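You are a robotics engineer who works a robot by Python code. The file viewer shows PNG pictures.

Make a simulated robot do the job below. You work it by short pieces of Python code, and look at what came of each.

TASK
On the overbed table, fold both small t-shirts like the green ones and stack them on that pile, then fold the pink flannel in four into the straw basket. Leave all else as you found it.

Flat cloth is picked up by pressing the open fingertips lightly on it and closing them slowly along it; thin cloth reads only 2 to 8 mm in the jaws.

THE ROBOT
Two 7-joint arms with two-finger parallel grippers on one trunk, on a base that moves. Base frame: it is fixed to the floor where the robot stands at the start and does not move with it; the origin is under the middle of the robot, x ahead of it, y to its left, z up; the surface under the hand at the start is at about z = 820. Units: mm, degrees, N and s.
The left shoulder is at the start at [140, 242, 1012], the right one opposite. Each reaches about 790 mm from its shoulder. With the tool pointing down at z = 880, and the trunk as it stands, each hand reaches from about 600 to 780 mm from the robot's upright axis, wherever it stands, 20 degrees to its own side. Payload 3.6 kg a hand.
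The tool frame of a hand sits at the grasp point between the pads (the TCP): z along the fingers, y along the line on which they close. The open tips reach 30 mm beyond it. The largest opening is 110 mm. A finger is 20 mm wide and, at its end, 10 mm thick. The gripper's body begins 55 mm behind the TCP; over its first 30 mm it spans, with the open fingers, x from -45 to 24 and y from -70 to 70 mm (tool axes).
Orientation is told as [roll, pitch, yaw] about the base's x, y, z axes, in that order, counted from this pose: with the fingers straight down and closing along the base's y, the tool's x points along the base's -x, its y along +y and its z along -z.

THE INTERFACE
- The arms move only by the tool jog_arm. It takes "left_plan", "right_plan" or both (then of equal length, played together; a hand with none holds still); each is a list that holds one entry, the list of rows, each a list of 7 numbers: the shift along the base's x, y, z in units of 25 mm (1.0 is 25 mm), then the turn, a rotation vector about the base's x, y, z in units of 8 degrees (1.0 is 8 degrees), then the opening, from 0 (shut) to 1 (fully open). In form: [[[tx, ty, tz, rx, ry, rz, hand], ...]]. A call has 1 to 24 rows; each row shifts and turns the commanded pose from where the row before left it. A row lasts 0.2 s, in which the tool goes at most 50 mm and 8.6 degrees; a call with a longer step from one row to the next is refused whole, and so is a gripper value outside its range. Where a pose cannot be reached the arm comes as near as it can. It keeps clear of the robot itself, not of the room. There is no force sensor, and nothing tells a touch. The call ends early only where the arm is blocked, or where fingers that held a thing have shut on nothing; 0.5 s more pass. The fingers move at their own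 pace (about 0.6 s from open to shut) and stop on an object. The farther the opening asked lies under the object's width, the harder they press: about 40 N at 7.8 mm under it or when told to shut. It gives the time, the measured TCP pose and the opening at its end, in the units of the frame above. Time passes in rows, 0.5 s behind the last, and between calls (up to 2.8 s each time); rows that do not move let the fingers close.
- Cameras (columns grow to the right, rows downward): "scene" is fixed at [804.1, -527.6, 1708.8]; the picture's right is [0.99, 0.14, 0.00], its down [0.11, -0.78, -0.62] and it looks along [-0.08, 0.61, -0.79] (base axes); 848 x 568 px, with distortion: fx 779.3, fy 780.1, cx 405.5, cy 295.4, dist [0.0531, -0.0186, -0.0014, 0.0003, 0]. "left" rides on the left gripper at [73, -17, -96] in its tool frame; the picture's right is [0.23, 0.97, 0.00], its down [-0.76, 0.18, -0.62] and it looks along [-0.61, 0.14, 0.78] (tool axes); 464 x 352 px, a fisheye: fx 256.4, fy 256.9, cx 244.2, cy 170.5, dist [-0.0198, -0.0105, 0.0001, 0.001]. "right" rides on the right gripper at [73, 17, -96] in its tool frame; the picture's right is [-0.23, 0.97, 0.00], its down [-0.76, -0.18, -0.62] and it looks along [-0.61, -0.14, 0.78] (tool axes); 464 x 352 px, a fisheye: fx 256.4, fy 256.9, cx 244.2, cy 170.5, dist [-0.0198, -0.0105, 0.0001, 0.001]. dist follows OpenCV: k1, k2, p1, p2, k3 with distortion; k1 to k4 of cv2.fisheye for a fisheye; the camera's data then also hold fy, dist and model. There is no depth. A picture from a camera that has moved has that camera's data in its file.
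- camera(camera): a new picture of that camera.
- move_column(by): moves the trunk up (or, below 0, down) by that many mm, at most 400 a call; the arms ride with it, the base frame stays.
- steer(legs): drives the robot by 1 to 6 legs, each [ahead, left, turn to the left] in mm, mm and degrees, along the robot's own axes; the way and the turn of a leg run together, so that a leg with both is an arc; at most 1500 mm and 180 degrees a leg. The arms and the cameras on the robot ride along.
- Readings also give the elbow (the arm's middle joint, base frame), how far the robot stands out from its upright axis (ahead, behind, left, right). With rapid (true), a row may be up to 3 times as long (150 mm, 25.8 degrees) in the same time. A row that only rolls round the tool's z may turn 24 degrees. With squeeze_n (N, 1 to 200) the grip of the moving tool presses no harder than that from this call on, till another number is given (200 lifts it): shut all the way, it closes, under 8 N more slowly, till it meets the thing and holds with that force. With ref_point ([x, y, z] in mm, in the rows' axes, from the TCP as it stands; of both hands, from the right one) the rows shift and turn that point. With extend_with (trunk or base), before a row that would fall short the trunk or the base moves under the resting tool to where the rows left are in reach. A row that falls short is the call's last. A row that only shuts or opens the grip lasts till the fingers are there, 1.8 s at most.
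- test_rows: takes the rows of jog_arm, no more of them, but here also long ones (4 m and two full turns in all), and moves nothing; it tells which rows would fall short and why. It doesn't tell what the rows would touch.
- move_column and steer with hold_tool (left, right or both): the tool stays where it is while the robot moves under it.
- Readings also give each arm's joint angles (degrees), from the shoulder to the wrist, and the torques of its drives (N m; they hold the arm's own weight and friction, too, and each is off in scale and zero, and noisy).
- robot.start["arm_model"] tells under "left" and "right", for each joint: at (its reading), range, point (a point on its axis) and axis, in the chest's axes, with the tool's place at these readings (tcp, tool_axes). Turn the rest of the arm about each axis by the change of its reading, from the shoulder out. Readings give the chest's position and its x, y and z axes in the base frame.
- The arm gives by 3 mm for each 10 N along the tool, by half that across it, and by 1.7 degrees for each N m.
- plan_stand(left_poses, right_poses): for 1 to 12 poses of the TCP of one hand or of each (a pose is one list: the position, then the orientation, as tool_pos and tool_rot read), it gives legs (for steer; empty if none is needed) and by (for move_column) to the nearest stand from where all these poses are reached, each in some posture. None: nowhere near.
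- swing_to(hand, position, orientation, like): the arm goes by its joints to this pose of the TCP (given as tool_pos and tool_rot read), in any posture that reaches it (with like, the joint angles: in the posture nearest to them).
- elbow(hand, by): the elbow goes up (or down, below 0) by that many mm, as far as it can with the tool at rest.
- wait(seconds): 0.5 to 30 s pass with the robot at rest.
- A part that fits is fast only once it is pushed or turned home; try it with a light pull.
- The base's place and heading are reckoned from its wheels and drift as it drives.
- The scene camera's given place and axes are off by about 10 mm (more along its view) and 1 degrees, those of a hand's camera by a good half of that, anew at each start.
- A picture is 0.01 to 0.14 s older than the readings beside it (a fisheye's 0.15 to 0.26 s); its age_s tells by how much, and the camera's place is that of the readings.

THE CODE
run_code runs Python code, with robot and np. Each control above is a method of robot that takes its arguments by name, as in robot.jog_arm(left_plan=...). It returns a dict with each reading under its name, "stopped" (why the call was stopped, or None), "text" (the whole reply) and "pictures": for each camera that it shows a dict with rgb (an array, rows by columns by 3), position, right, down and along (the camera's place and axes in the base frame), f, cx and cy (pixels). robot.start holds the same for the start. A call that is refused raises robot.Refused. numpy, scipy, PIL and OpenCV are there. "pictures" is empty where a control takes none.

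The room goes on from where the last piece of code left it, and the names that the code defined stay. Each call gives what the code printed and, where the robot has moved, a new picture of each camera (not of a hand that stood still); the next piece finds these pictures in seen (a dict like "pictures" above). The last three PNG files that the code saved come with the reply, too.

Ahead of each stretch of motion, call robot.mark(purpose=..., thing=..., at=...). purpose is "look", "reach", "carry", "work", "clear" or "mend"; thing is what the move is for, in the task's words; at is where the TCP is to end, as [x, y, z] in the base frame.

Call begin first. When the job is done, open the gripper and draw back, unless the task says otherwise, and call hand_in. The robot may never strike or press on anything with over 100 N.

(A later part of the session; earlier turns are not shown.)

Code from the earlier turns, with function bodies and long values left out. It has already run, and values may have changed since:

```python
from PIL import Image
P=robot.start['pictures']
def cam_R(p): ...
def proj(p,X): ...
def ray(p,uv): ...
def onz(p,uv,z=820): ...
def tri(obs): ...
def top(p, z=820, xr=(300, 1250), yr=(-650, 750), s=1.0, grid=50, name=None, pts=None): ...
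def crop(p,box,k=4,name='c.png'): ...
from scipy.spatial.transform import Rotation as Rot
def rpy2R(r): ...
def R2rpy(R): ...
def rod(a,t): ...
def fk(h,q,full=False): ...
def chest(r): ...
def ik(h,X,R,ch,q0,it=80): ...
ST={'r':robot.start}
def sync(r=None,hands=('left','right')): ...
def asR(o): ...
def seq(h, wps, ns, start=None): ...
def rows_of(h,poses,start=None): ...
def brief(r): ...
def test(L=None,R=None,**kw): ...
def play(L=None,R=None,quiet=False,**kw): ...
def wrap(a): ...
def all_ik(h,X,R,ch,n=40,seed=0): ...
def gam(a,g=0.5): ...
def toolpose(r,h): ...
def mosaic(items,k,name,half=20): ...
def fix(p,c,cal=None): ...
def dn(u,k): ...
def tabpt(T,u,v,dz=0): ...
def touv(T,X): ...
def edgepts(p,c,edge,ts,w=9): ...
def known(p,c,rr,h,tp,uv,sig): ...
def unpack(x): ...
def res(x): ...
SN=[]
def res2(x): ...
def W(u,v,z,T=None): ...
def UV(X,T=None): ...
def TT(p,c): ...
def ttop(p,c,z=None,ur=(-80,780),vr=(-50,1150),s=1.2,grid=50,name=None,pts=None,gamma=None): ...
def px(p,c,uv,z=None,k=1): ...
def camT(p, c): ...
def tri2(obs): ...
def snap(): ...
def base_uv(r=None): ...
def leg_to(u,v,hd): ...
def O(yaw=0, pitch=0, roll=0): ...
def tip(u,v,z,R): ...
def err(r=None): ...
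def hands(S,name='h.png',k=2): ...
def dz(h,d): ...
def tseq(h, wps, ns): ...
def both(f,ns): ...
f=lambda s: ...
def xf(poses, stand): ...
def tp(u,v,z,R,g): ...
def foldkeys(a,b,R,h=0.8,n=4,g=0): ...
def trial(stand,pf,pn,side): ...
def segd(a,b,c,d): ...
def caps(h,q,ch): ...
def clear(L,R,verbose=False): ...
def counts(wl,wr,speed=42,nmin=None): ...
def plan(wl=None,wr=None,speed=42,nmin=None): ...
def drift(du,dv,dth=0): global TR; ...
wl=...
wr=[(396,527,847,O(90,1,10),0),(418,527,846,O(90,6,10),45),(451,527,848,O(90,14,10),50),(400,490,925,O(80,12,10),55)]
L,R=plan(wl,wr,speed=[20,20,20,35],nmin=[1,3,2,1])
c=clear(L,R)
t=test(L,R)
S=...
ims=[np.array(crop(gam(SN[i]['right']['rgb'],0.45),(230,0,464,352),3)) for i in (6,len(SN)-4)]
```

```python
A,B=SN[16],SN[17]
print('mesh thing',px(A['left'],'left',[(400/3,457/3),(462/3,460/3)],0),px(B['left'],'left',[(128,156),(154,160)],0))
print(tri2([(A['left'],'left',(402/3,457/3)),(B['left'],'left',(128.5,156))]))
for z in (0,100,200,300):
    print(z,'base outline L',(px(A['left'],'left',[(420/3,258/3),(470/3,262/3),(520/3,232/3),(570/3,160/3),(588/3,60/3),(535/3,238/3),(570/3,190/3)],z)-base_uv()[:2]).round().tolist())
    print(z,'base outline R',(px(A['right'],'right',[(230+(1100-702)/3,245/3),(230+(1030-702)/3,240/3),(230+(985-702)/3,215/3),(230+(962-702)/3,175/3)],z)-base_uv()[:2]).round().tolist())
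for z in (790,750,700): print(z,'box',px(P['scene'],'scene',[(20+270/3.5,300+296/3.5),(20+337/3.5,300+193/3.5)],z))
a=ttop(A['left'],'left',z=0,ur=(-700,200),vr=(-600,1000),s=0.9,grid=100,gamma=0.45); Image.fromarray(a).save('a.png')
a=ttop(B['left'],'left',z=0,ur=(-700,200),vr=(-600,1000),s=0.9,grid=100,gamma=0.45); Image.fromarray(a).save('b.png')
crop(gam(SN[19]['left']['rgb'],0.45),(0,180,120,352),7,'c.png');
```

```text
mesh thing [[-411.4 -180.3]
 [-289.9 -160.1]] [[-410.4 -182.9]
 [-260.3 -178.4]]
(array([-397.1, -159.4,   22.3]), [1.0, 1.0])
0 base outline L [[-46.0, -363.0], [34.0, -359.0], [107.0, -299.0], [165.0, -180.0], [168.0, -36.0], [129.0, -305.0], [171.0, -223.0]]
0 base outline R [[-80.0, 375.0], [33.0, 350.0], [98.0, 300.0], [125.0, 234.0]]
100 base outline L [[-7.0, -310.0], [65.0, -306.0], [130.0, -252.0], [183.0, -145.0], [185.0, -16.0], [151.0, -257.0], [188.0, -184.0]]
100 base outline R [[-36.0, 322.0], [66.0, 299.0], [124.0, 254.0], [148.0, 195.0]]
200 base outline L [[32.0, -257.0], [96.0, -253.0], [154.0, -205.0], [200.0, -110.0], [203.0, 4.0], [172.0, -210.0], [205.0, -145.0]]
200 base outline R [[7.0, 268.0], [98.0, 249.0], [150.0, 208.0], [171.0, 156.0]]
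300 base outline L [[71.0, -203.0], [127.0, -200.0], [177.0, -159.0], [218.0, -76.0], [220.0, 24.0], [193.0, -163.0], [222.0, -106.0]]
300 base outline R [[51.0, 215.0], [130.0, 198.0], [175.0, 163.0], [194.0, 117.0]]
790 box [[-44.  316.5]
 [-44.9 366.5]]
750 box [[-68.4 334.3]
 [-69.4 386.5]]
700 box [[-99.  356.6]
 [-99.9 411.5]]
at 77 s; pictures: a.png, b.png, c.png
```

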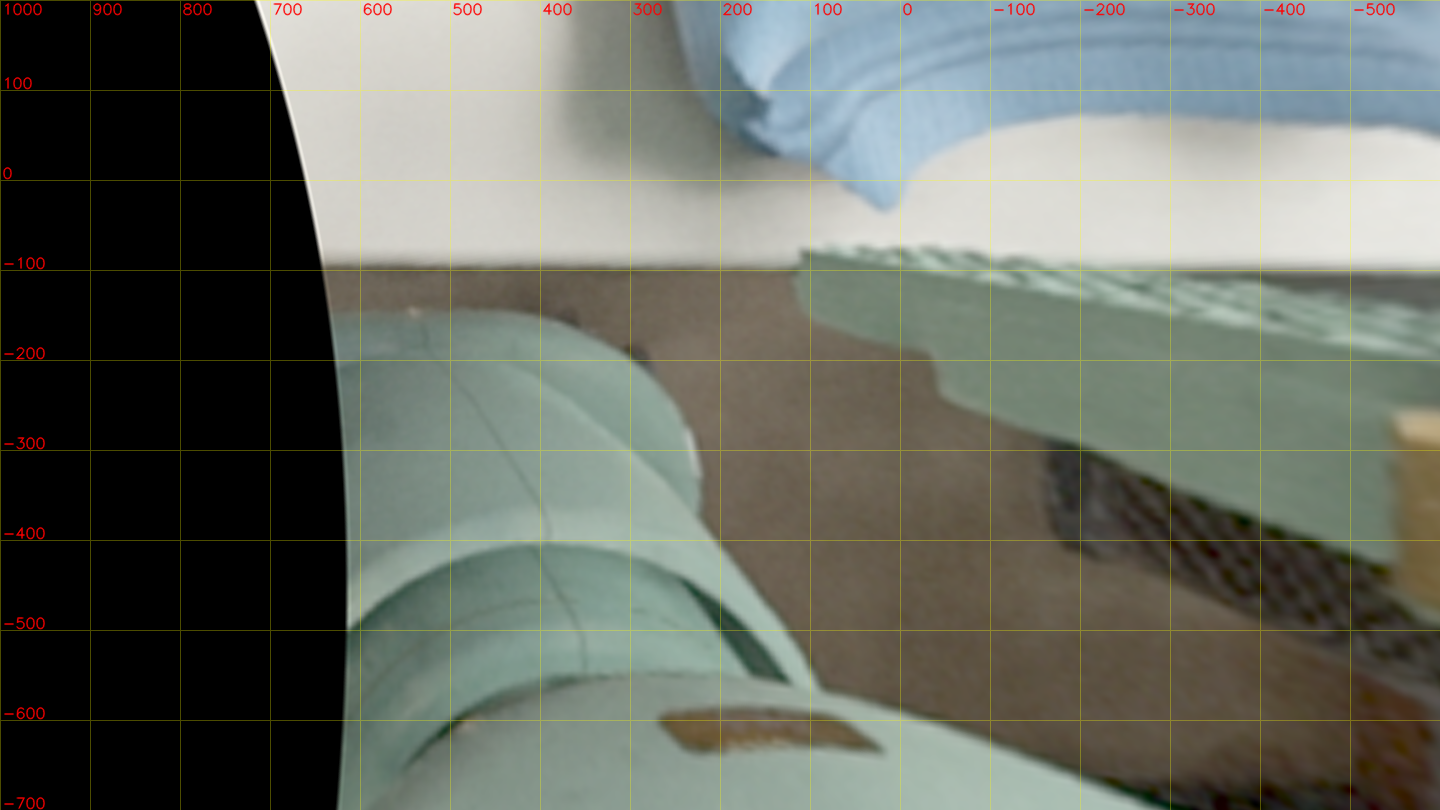

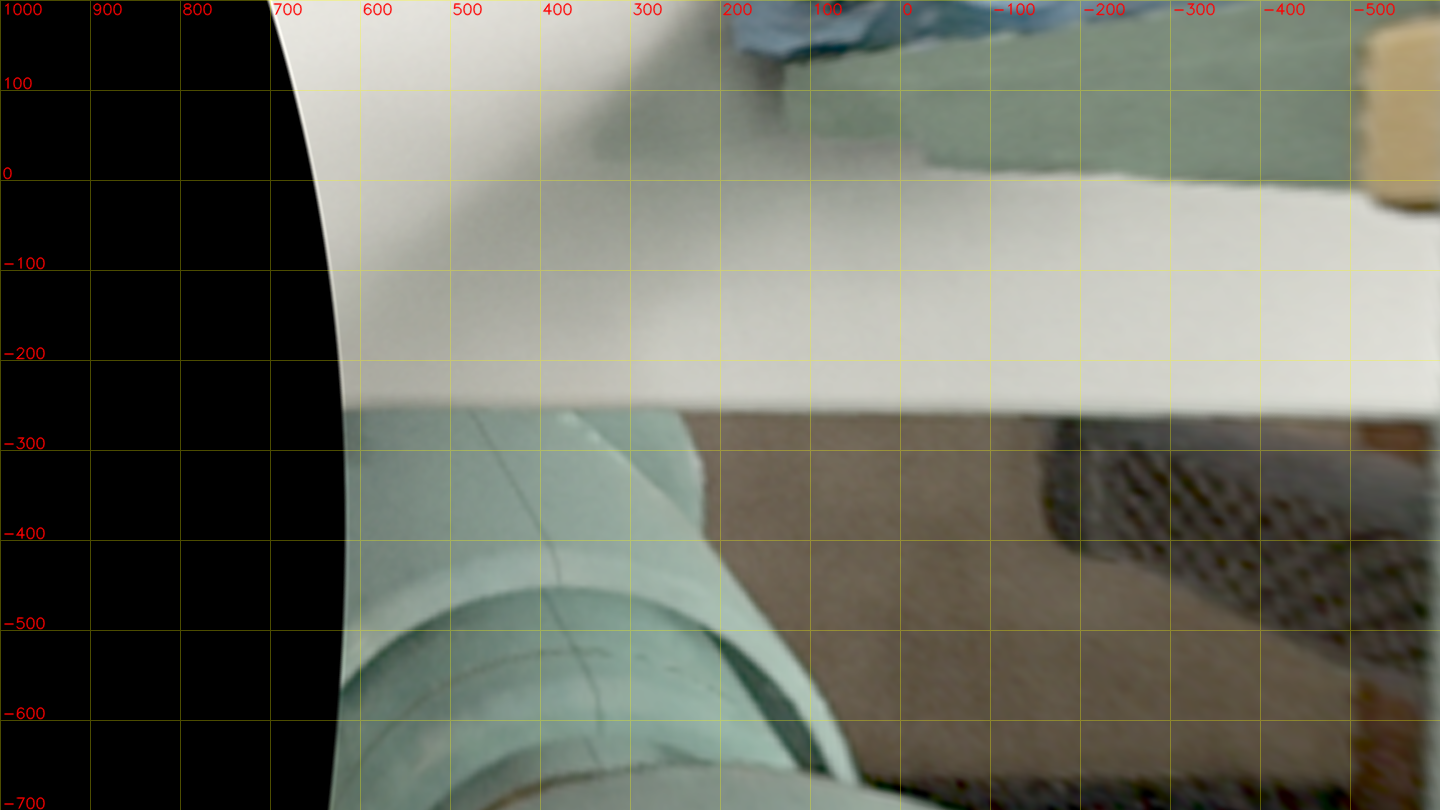

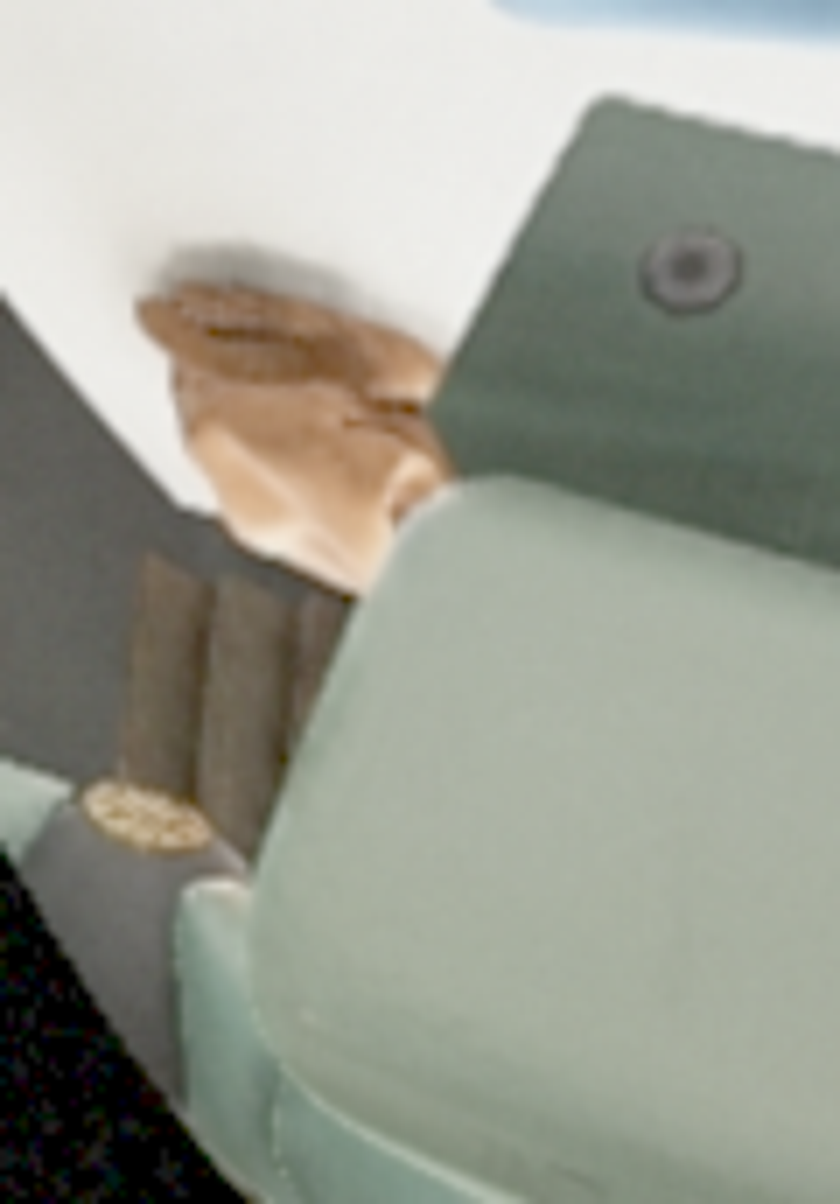

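```python
print(tri2([(A['left'],'left',((1063-780)/3,222/3)),(A['right'],'right',(230+(1250-702)/3,190/3))])[0][:3]-np.r_[base_uv()[:2],0])
print(tri2([(A['left'],'left',((1068-780)/3,348/3)),(A['right'],'right',(230+(1247-702)/3,320/3))])[0][:3]-np.r_[base_uv()[:2],0])
print('plate',tri2([(A['left'],'left',((1065-780)/3,285/3)),(A['right'],'right',(230+(1249-702)/3,255/3)),(A['scene'],'scene',(140,256))]))
print('collar rim',tri2([(A['left'],'left',((1180-780)/3,155/3)),(A['right'],'right',(230+(1120-702)/3,135/3))]))
print('base front',tri2([(A['left'],'left',((1368-780)/3,70/3)),(A['right'],'right',(230+(950-702)/3,60/3))]), base_uv())
S=SN[19]
for a,b in [((250,265),(1650-928,290)),((100,150),(1790-928,300)),((165,325),(1700-928,152)),((463,266),(1480-928,392))]:
    print(tri2([(S['left'],'left',dn(a,2)),(S['right'],'right',dn(b,2))]))
```

```text
[124.46  -0.82 660.7 ]
[194.96   1.98 770.7 ]
plate (array([-151.2,  586.8,  722.8]), [3.9, 3.6, 1.9])
collar rim (array([-164.8,  589.8,  556. ]), [3.6, 3.6])
base front (array([-113.9,  594.5,  281.6]), [16.8, 16.8]) [-315.36  586.92    0.22]
(array([338.6, 615.5, 841. ]), [3.6, 3.6])
(array([245.5, 662.9, 827.8]), [5.0, 5.0])
(array([292.6, 542.5, 832.3]), [5.1, 5.1])
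(array([446.2, 657.4, 858.4]), [2.5, 2.5])
at 77 s; pictures: none, as the robot has not moved
```

```python
def low(R,g):
    c=np.array([[sx*9.5,sy*(g/2+t),0] for sx in(-1,1) for sy in(-1,1) for t in(0,7)])@R.T
    return -c[:,2].min()
def onT(u,v,R,g,press=1.0,z0=820.,gg=None): return (u,v,z0+low(R,g)-press,R,g if gg is None else gg)
def OP(yaw,pitch,roll,hd=0):
    # as O, but in axes turned by hd about the upright
    return Rot.from_euler('z',hd,degrees=True).as_matrix()@O(yaw,pitch,roll)
hd=5
wl=[(400,700,885,OP(-5,21,-8,hd),52),(392,690,858,OP(0,22,-8,hd),52)]; wr=[(400,510,885,OP(5,21,8,hd),52),(404,520,858,OP(0,22,8,hd),52)]
wl2=[onT(392,690,OP(0,22,-8,hd),52),onT(394,670,OP(0,22,-20,hd),10,gg=0),(385,672,1020,OP(0,35,-24,0),0)]
wr2=[onT(404,520,OP(0,22,8,hd),52),onT(405,540,OP(0,22,20,hd),10,gg=0),(385,538,1020,OP(0,35,24,0),0)]
L=[tp(*w) for w in wl+wl2]; R=[tp(*w) for w in wr+wr2]; print([round(w[2],1) for w in wl2]); print(test(L,R),clear(L,R))
for st,pit in [((-285,205,0),45),((-285,205,0),52),((-285,190,0),48),((-285,215,-3),48)]:
    L2=xf([tp(470,236,990,OP(0,42,-24,-2),0),tp(540,234,930,OP(0,pit,-24,-2),0),tp(580,232,862,OP(0,pit,-22,-2),0),tp(580,250,866,OP(0,pit,-22,-2),45)],st)
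    R2=xf([tp(465,102,990,OP(0,42,24,-2),0),tp(535,100,930,OP(0,pit,24,-2),0),tp(575,98,862,OP(0,pit,22,-2),0),tp(575,80,866,OP(0,pit,22,-2),45)],st)
    print(st,pit,test(L+L2,R+R2)[:400],clear(L+L2,R+R2))
```

```text
[np.float64(827.1), np.float64(826.4), 1020]
every row is in reach [40, 21, 21, 30, 41]
(-285, 205, 0) 45 every row is in reach [40, 21, 21, 30, 41, 35, 31, 24, 60]
(-285, 205, 0) 52 every row is in reach [40, 21, 21, 30, 41, 35, 23, 17, 53]
(-285, 190, 0) 48 every row is in reach [40, 21, 21, 30, 41, 35, 28, 21, 57]
(-285, 215, -3) 48 every row is in reach [40, 21, 21, 30, 41, 35, 28, 21, 57]
at 77 s; pictures: scene
```

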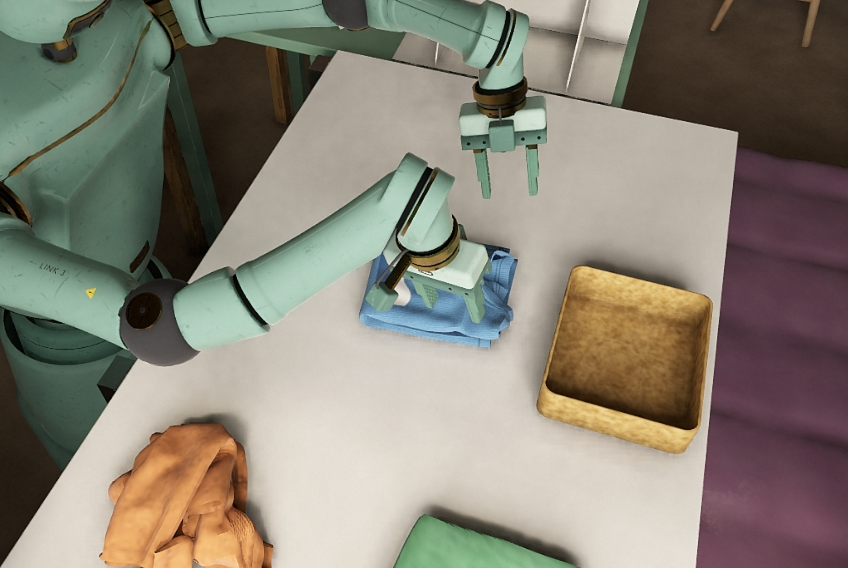

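```python
L,R=plan(wl,wr,speed=[40,15]); c=clear(L,R); t=test(L,R); print(len(L),t,c)
robot.mark(purpose='reach',thing='blue t-shirt',at=tip(*wr2[0][:4]).tolist())
if min(c)>12 and 'every row' in t:
    r=play(L,R); S=snap(); hands(S,'a.png')
    a=ttop(S['left'],'left',z=828,ur=(250,490),vr=(580,780),s=3.2,pts=[(385,716),(389,664)]); b_=ttop(S['right'],'right',z=828,ur=(250,490),vr=(440,640),s=3.2,pts=[(401,494),(397,546)])
    Image.fromarray(np.hstack([a,b_])).save('b.png')
```

```text
12 every row is in reach [139, 125, 111, 98, 85, 74, 64, 55, 47, 41, 31, 21]
t 80.4 stopped None base [101.1, 281.4, -9.6] trunk [-130.0, 633.0]
  left [803.5, 268.3, 885.7] [-8.6, -21.9, -1.8] w 53.2 q [122.2, 23.4, -101.0, 79.1, 109.6, -81.4, 87.3] elb [581.3, 545.0, 1069.1]
  right [786.3, 90.7, 885.2] [8.5, -21.7, -7.8] w 51.8 q [106.8, 17.9, -75.8, 71.3, 101.5, -97.2, 78.2] elb [484.8, -97.8, 1001.9]
at 80 s; pictures: scene, right, left, a.png, b.png
```

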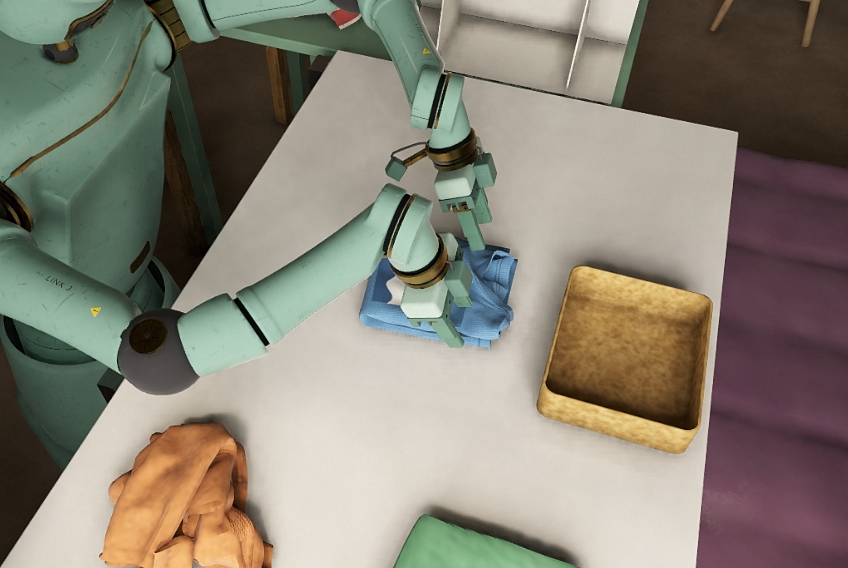

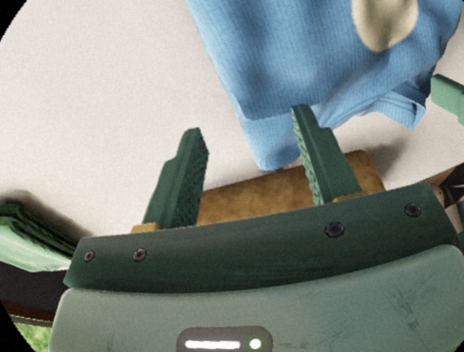

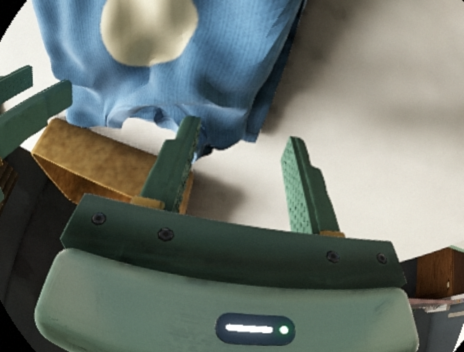

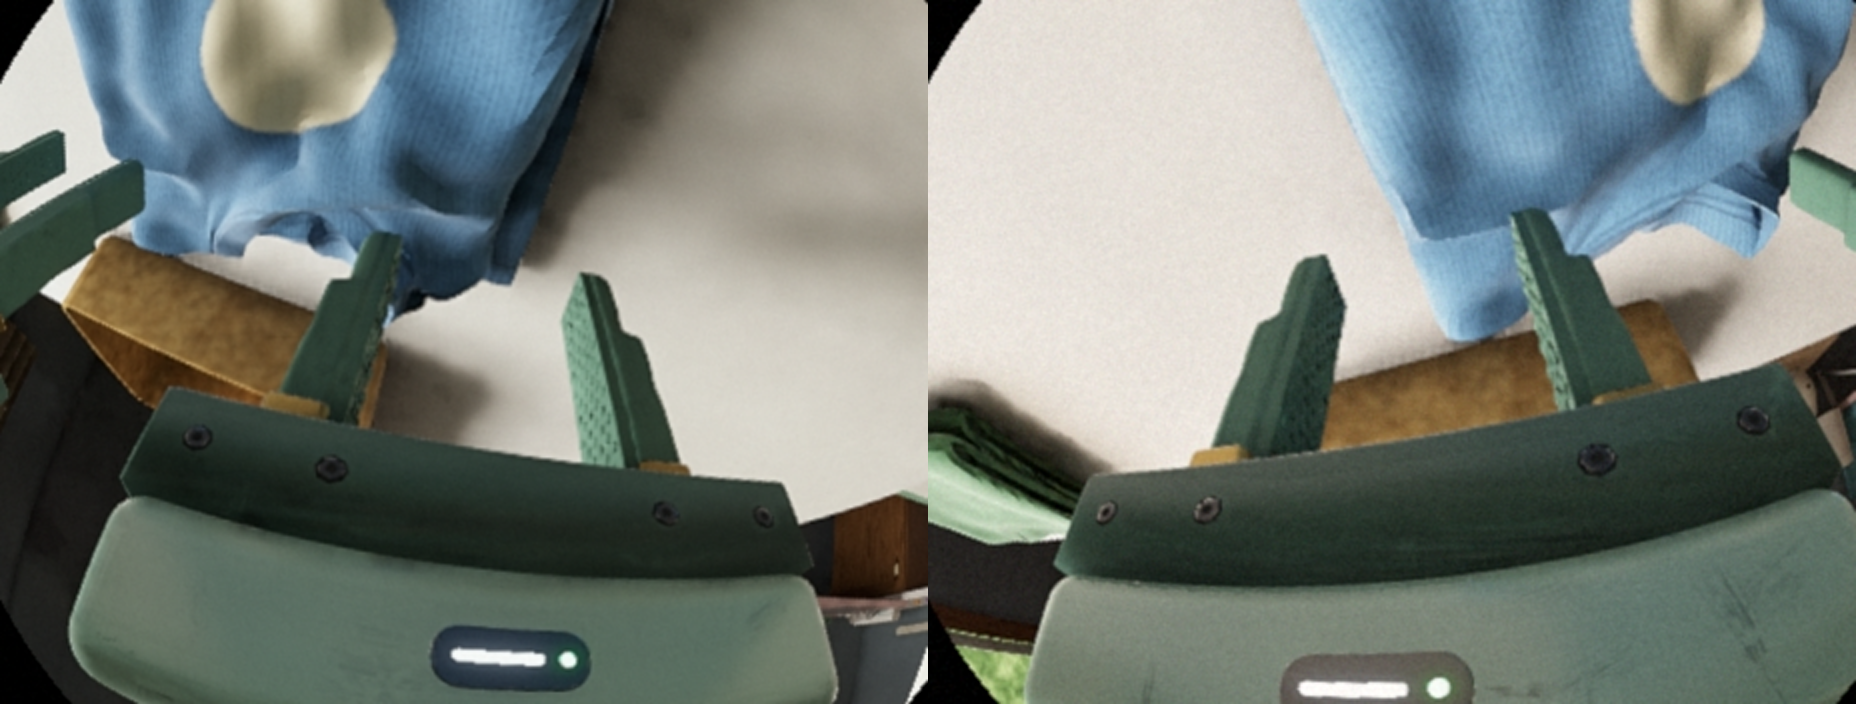

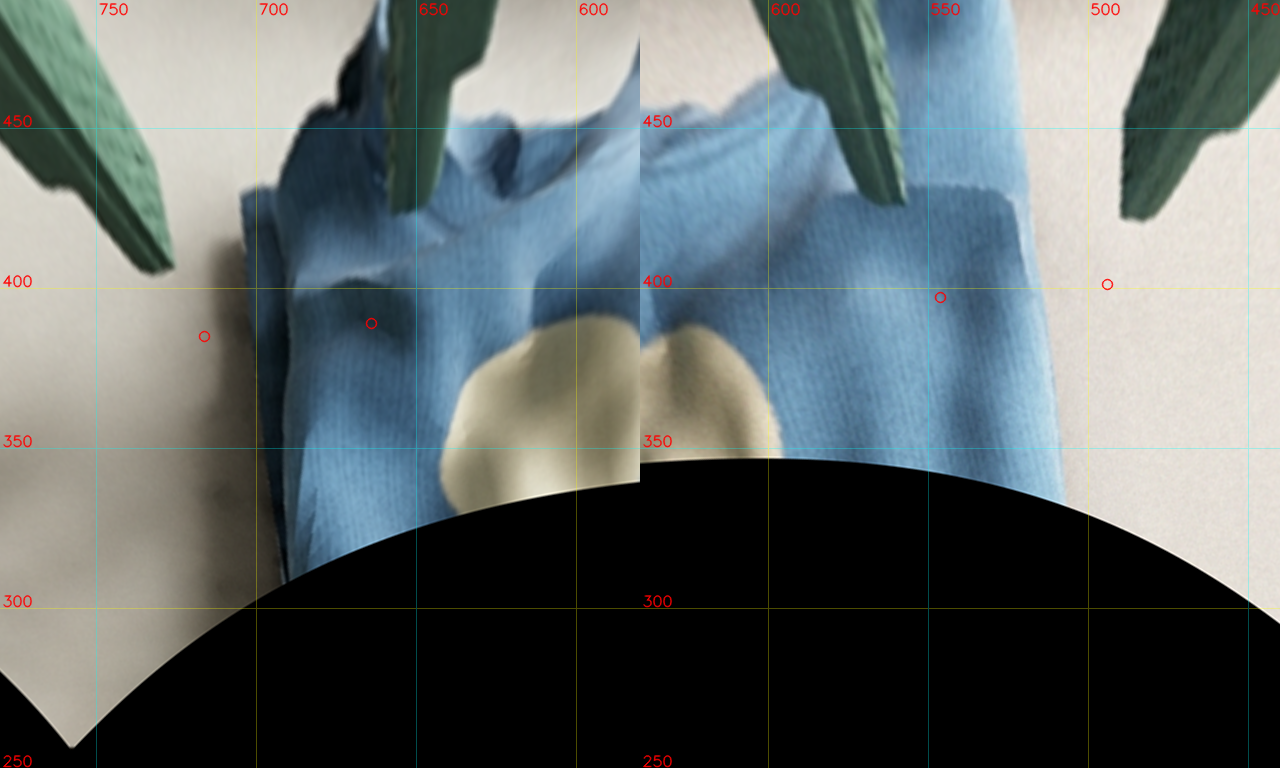

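```python
hd=5
wl=[(392,690,842,OP(0,22,-8,hd),52),onT(392,690,OP(0,22,-8,hd),52,1.5),onT(393,679,OP(0,22,-13,hd),29,1.5,gg=27),onT(394,669,OP(0,22,-19,hd),10,1.5,gg=0),onT(394,669,OP(0,22,-19,hd),10,1.5,gg=0)]
wr=[(404,522,842,OP(0,22,8,hd),52),onT(404,522,OP(0,22,8,hd),52,1),onT(404,533,OP(0,22,13,hd),29,1,gg=27),onT(405,543,OP(0,22,19,hd),10,1,gg=0),onT(405,543,OP(0,22,19,hd),10,1,gg=0)]
L,R=plan(wl,wr,speed=[20,10,30,30,30],nmin=[1,2,3,3,1]); print(test(L,R),clear(L,R))
r=play(L,R,squeeze_n=20); err(); S=snap(); hands(S,'a.png')
```

```text
every row is in reach [19, 19, 19, 19, 18, 17, 19, 21, 22, 22]
t 82.9 stopped None base [101.1, 281.4, -9.6] trunk [-130.0, 633.0]
  left [802.9, 252.4, 853.9] [-20.5, -20.8, 2.7] w 10.3 q [115.1, 26.6, -97.2, 81.1, 103.5, -69.4, 85.2] elb [583.0, 560.9, 1034.2]
  right [790.5, 108.2, 854.2] [20.3, -20.9, -12.3] w 10.3 q [100.0, 19.2, -71.7, 71.9, 98.2, -86.2, 74.1] elb [479.0, -105.2, 967.8]
   left cmd z 852.1 meas-cmd [-0.63  1.14  1.83] tq [16.98, 0.84, 6.94, 0.5, -0.09, 0.33, -0.03] w 10.3
   right cmd z 852.6 meas-cmd [-0.86  1.02  1.63] tq [14.05, 0.31, 5.8, 1.23, 0.03, 0.1, -0.07] w 10.3
at 83 s; pictures: scene, right, left, a.png
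```

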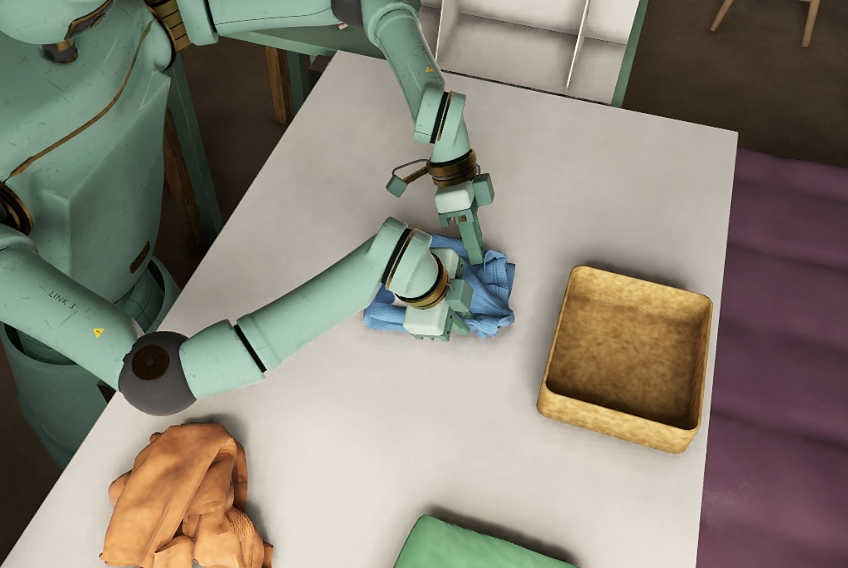

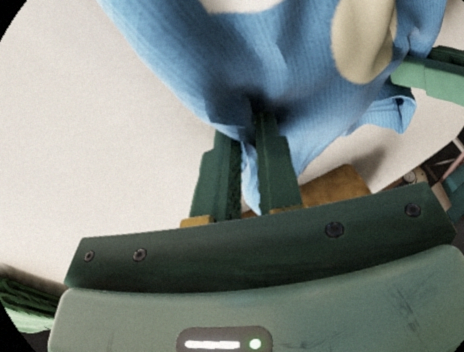

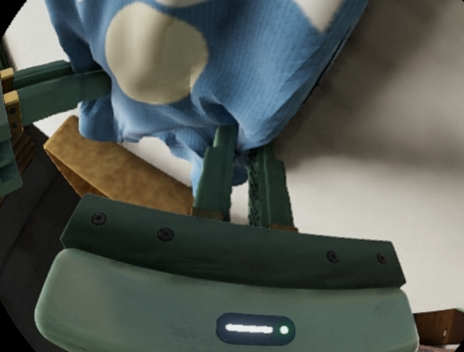

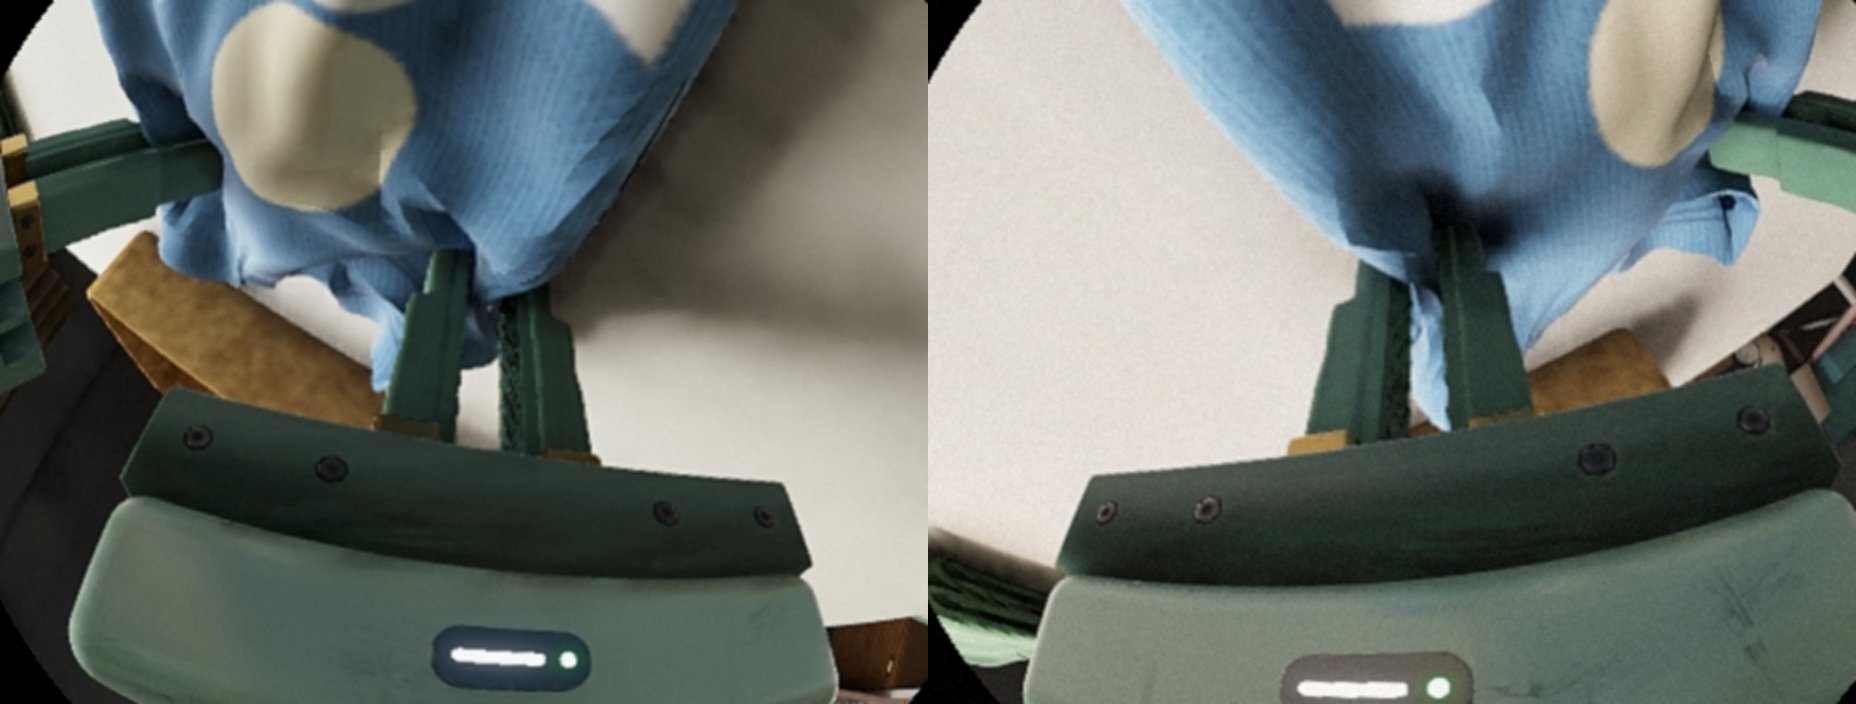

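```python
wl=[(390,671,850,OP(0,24,-21,hd),0),(380,672,900,OP(0,28,-24,3),0)]
wr=[(401,541,850,OP(0,24,21,hd),0),(387,538,900,OP(0,28,24,3),0)]
L,R=plan(wl,wr,speed=[14,26]); robot.mark(purpose='carry',thing='blue t-shirt',at=tip(575,100,862,OP(0,45,22,-2)).tolist())
r=play(L,R); S=snap(); hands(S,'a.png'); crop(S['scene'],(330,200,560,370),5,'b.png');
```

```text
t 84.5 stopped None base [101.1, 281.4, -9.6] trunk [-130.0, 633.0]
  left [787.5, 259.8, 924.7] [-27.0, -25.3, 5.7] w 5.2 q [120.6, 32.8, -93.8, 91.2, 102.0, -69.2, 90.7] elb [571.0, 593.9, 1059.9]
  right [769.2, 104.5, 923.4] [26.7, -25.2, -18.7] w 5.4 q [103.9, 25.7, -69.2, 85.0, 97.9, -86.6, 85.5] elb [464.7, -136.9, 990.0]
at 85 s; pictures: scene, right, left, a.png, b.png
```

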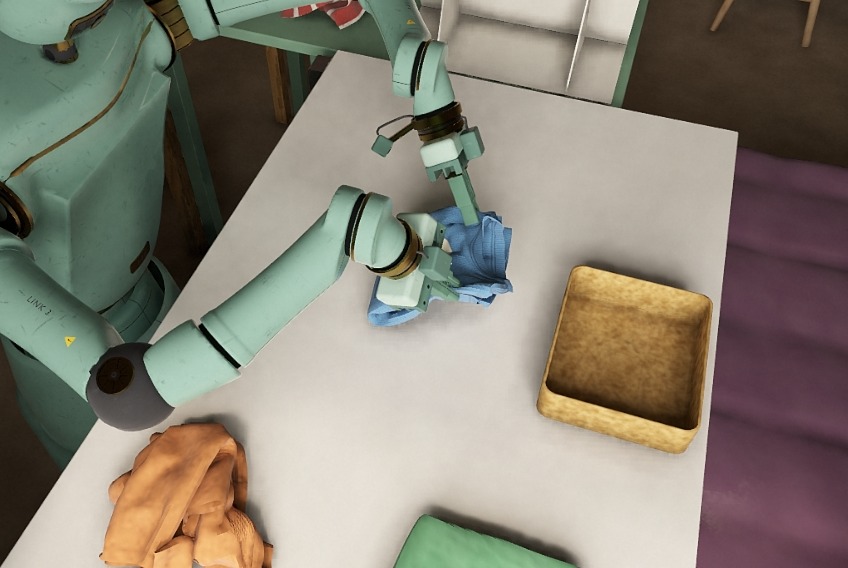

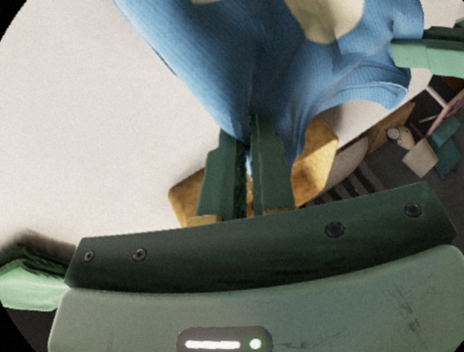

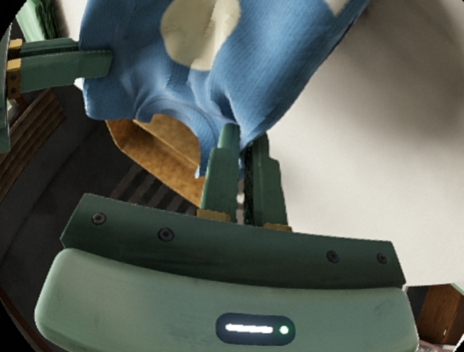

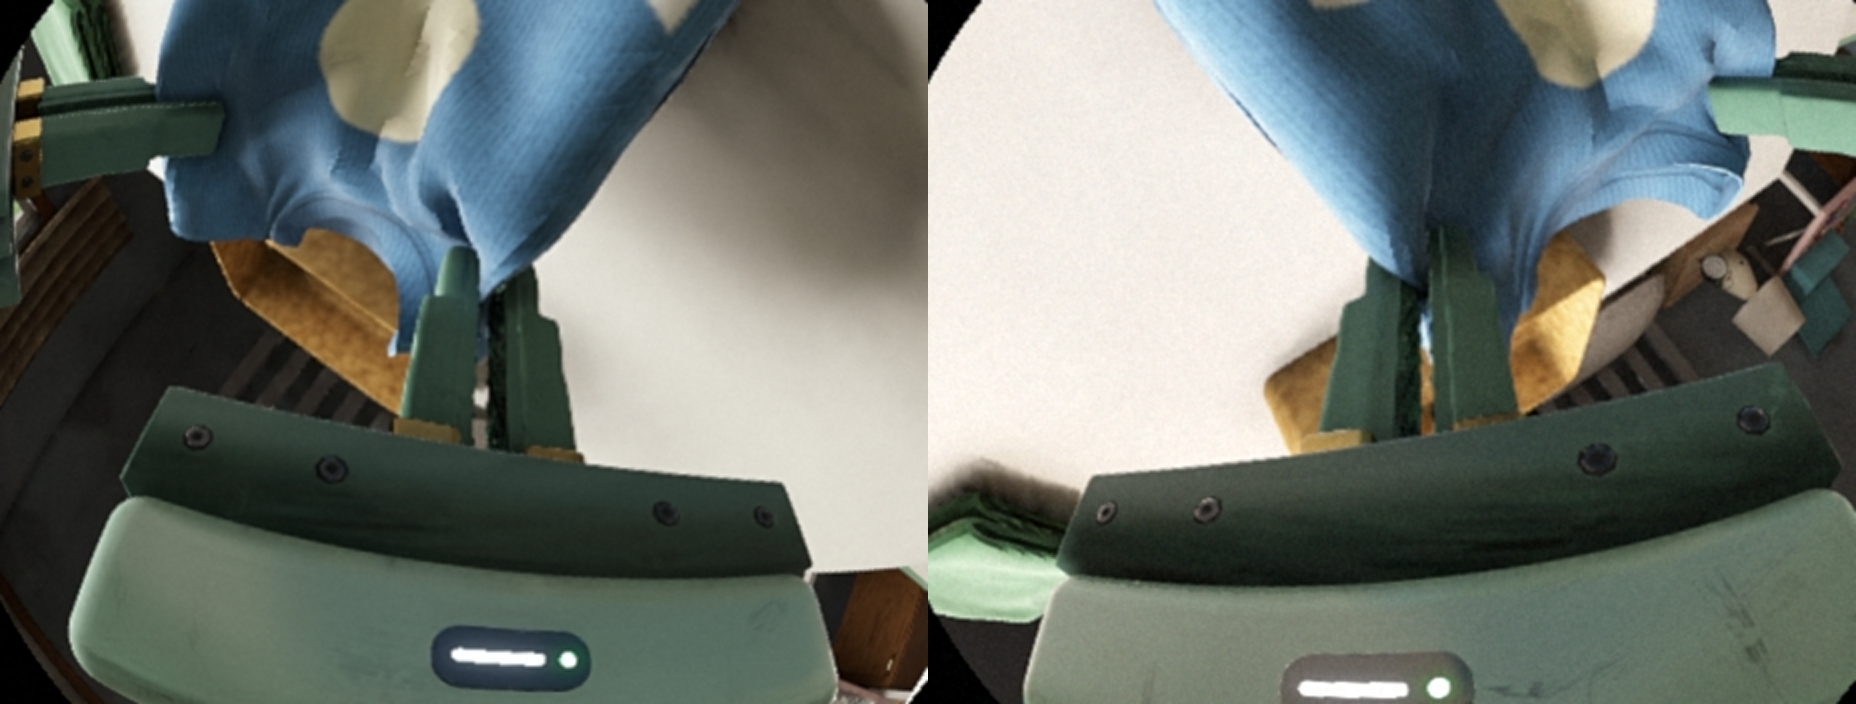

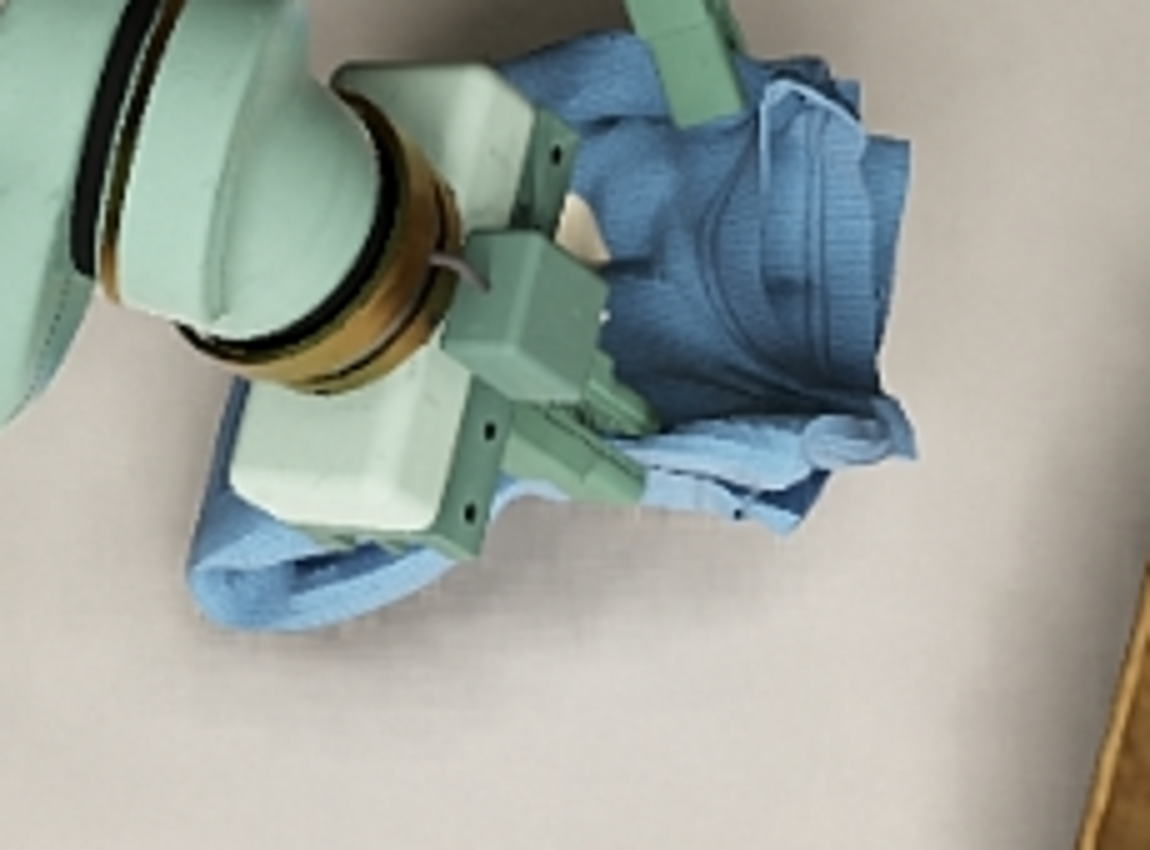

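```python
wl=[(425,657,1005,OP(0,32,-24,-2),0)]; wr=[(420,523,1005,OP(0,32,24,-2),0)]
L,R=plan(wl,wr,speed=30); print(test(L,R),clear(L,R))
r=play(L,R,quiet=True)
if ST['ok']:
    r=robot.steer(legs=[leg_to(-292,215,0)]); ST['r']=r; sync(); brief(r); print(base_uv())
S=snap(); hands(S,'a.png')
a=ttop(S['left'],'left',z=848,ur=(300,780),vr=(0,480),s=1.8); b_=ttop(S['right'],'right',z=848,ur=(300,780),vr=(-80,400),s=1.8)
Image.fromarray(np.hstack([a,b_])).save('b.png')
```

```text
every row is in reach [46, 45, 44, 44]
t 89.4 stopped None base [53.3, -77.4, -10.5] trunk [-130.0, 633.0]
  left [788.0, -132.9, 1028.2] [-28.0, -29.0, 1.9] w 5.2 q [127.2, 23.8, -88.5, 71.2, 114.4, -76.4, 76.6] elb [536.0, 179.1, 1100.0]
  right [754.5, -284.3, 1027.4] [27.6, -28.9, -26.6] w 5.4 q [115.3, 21.2, -67.4, 73.7, 102.2, -93.8, 88.5] elb [430.0, -482.0, 1051.1]
[-301.17  225.24   -0.68]
at 89 s; pictures: scene, right, left, a.png, b.png
```

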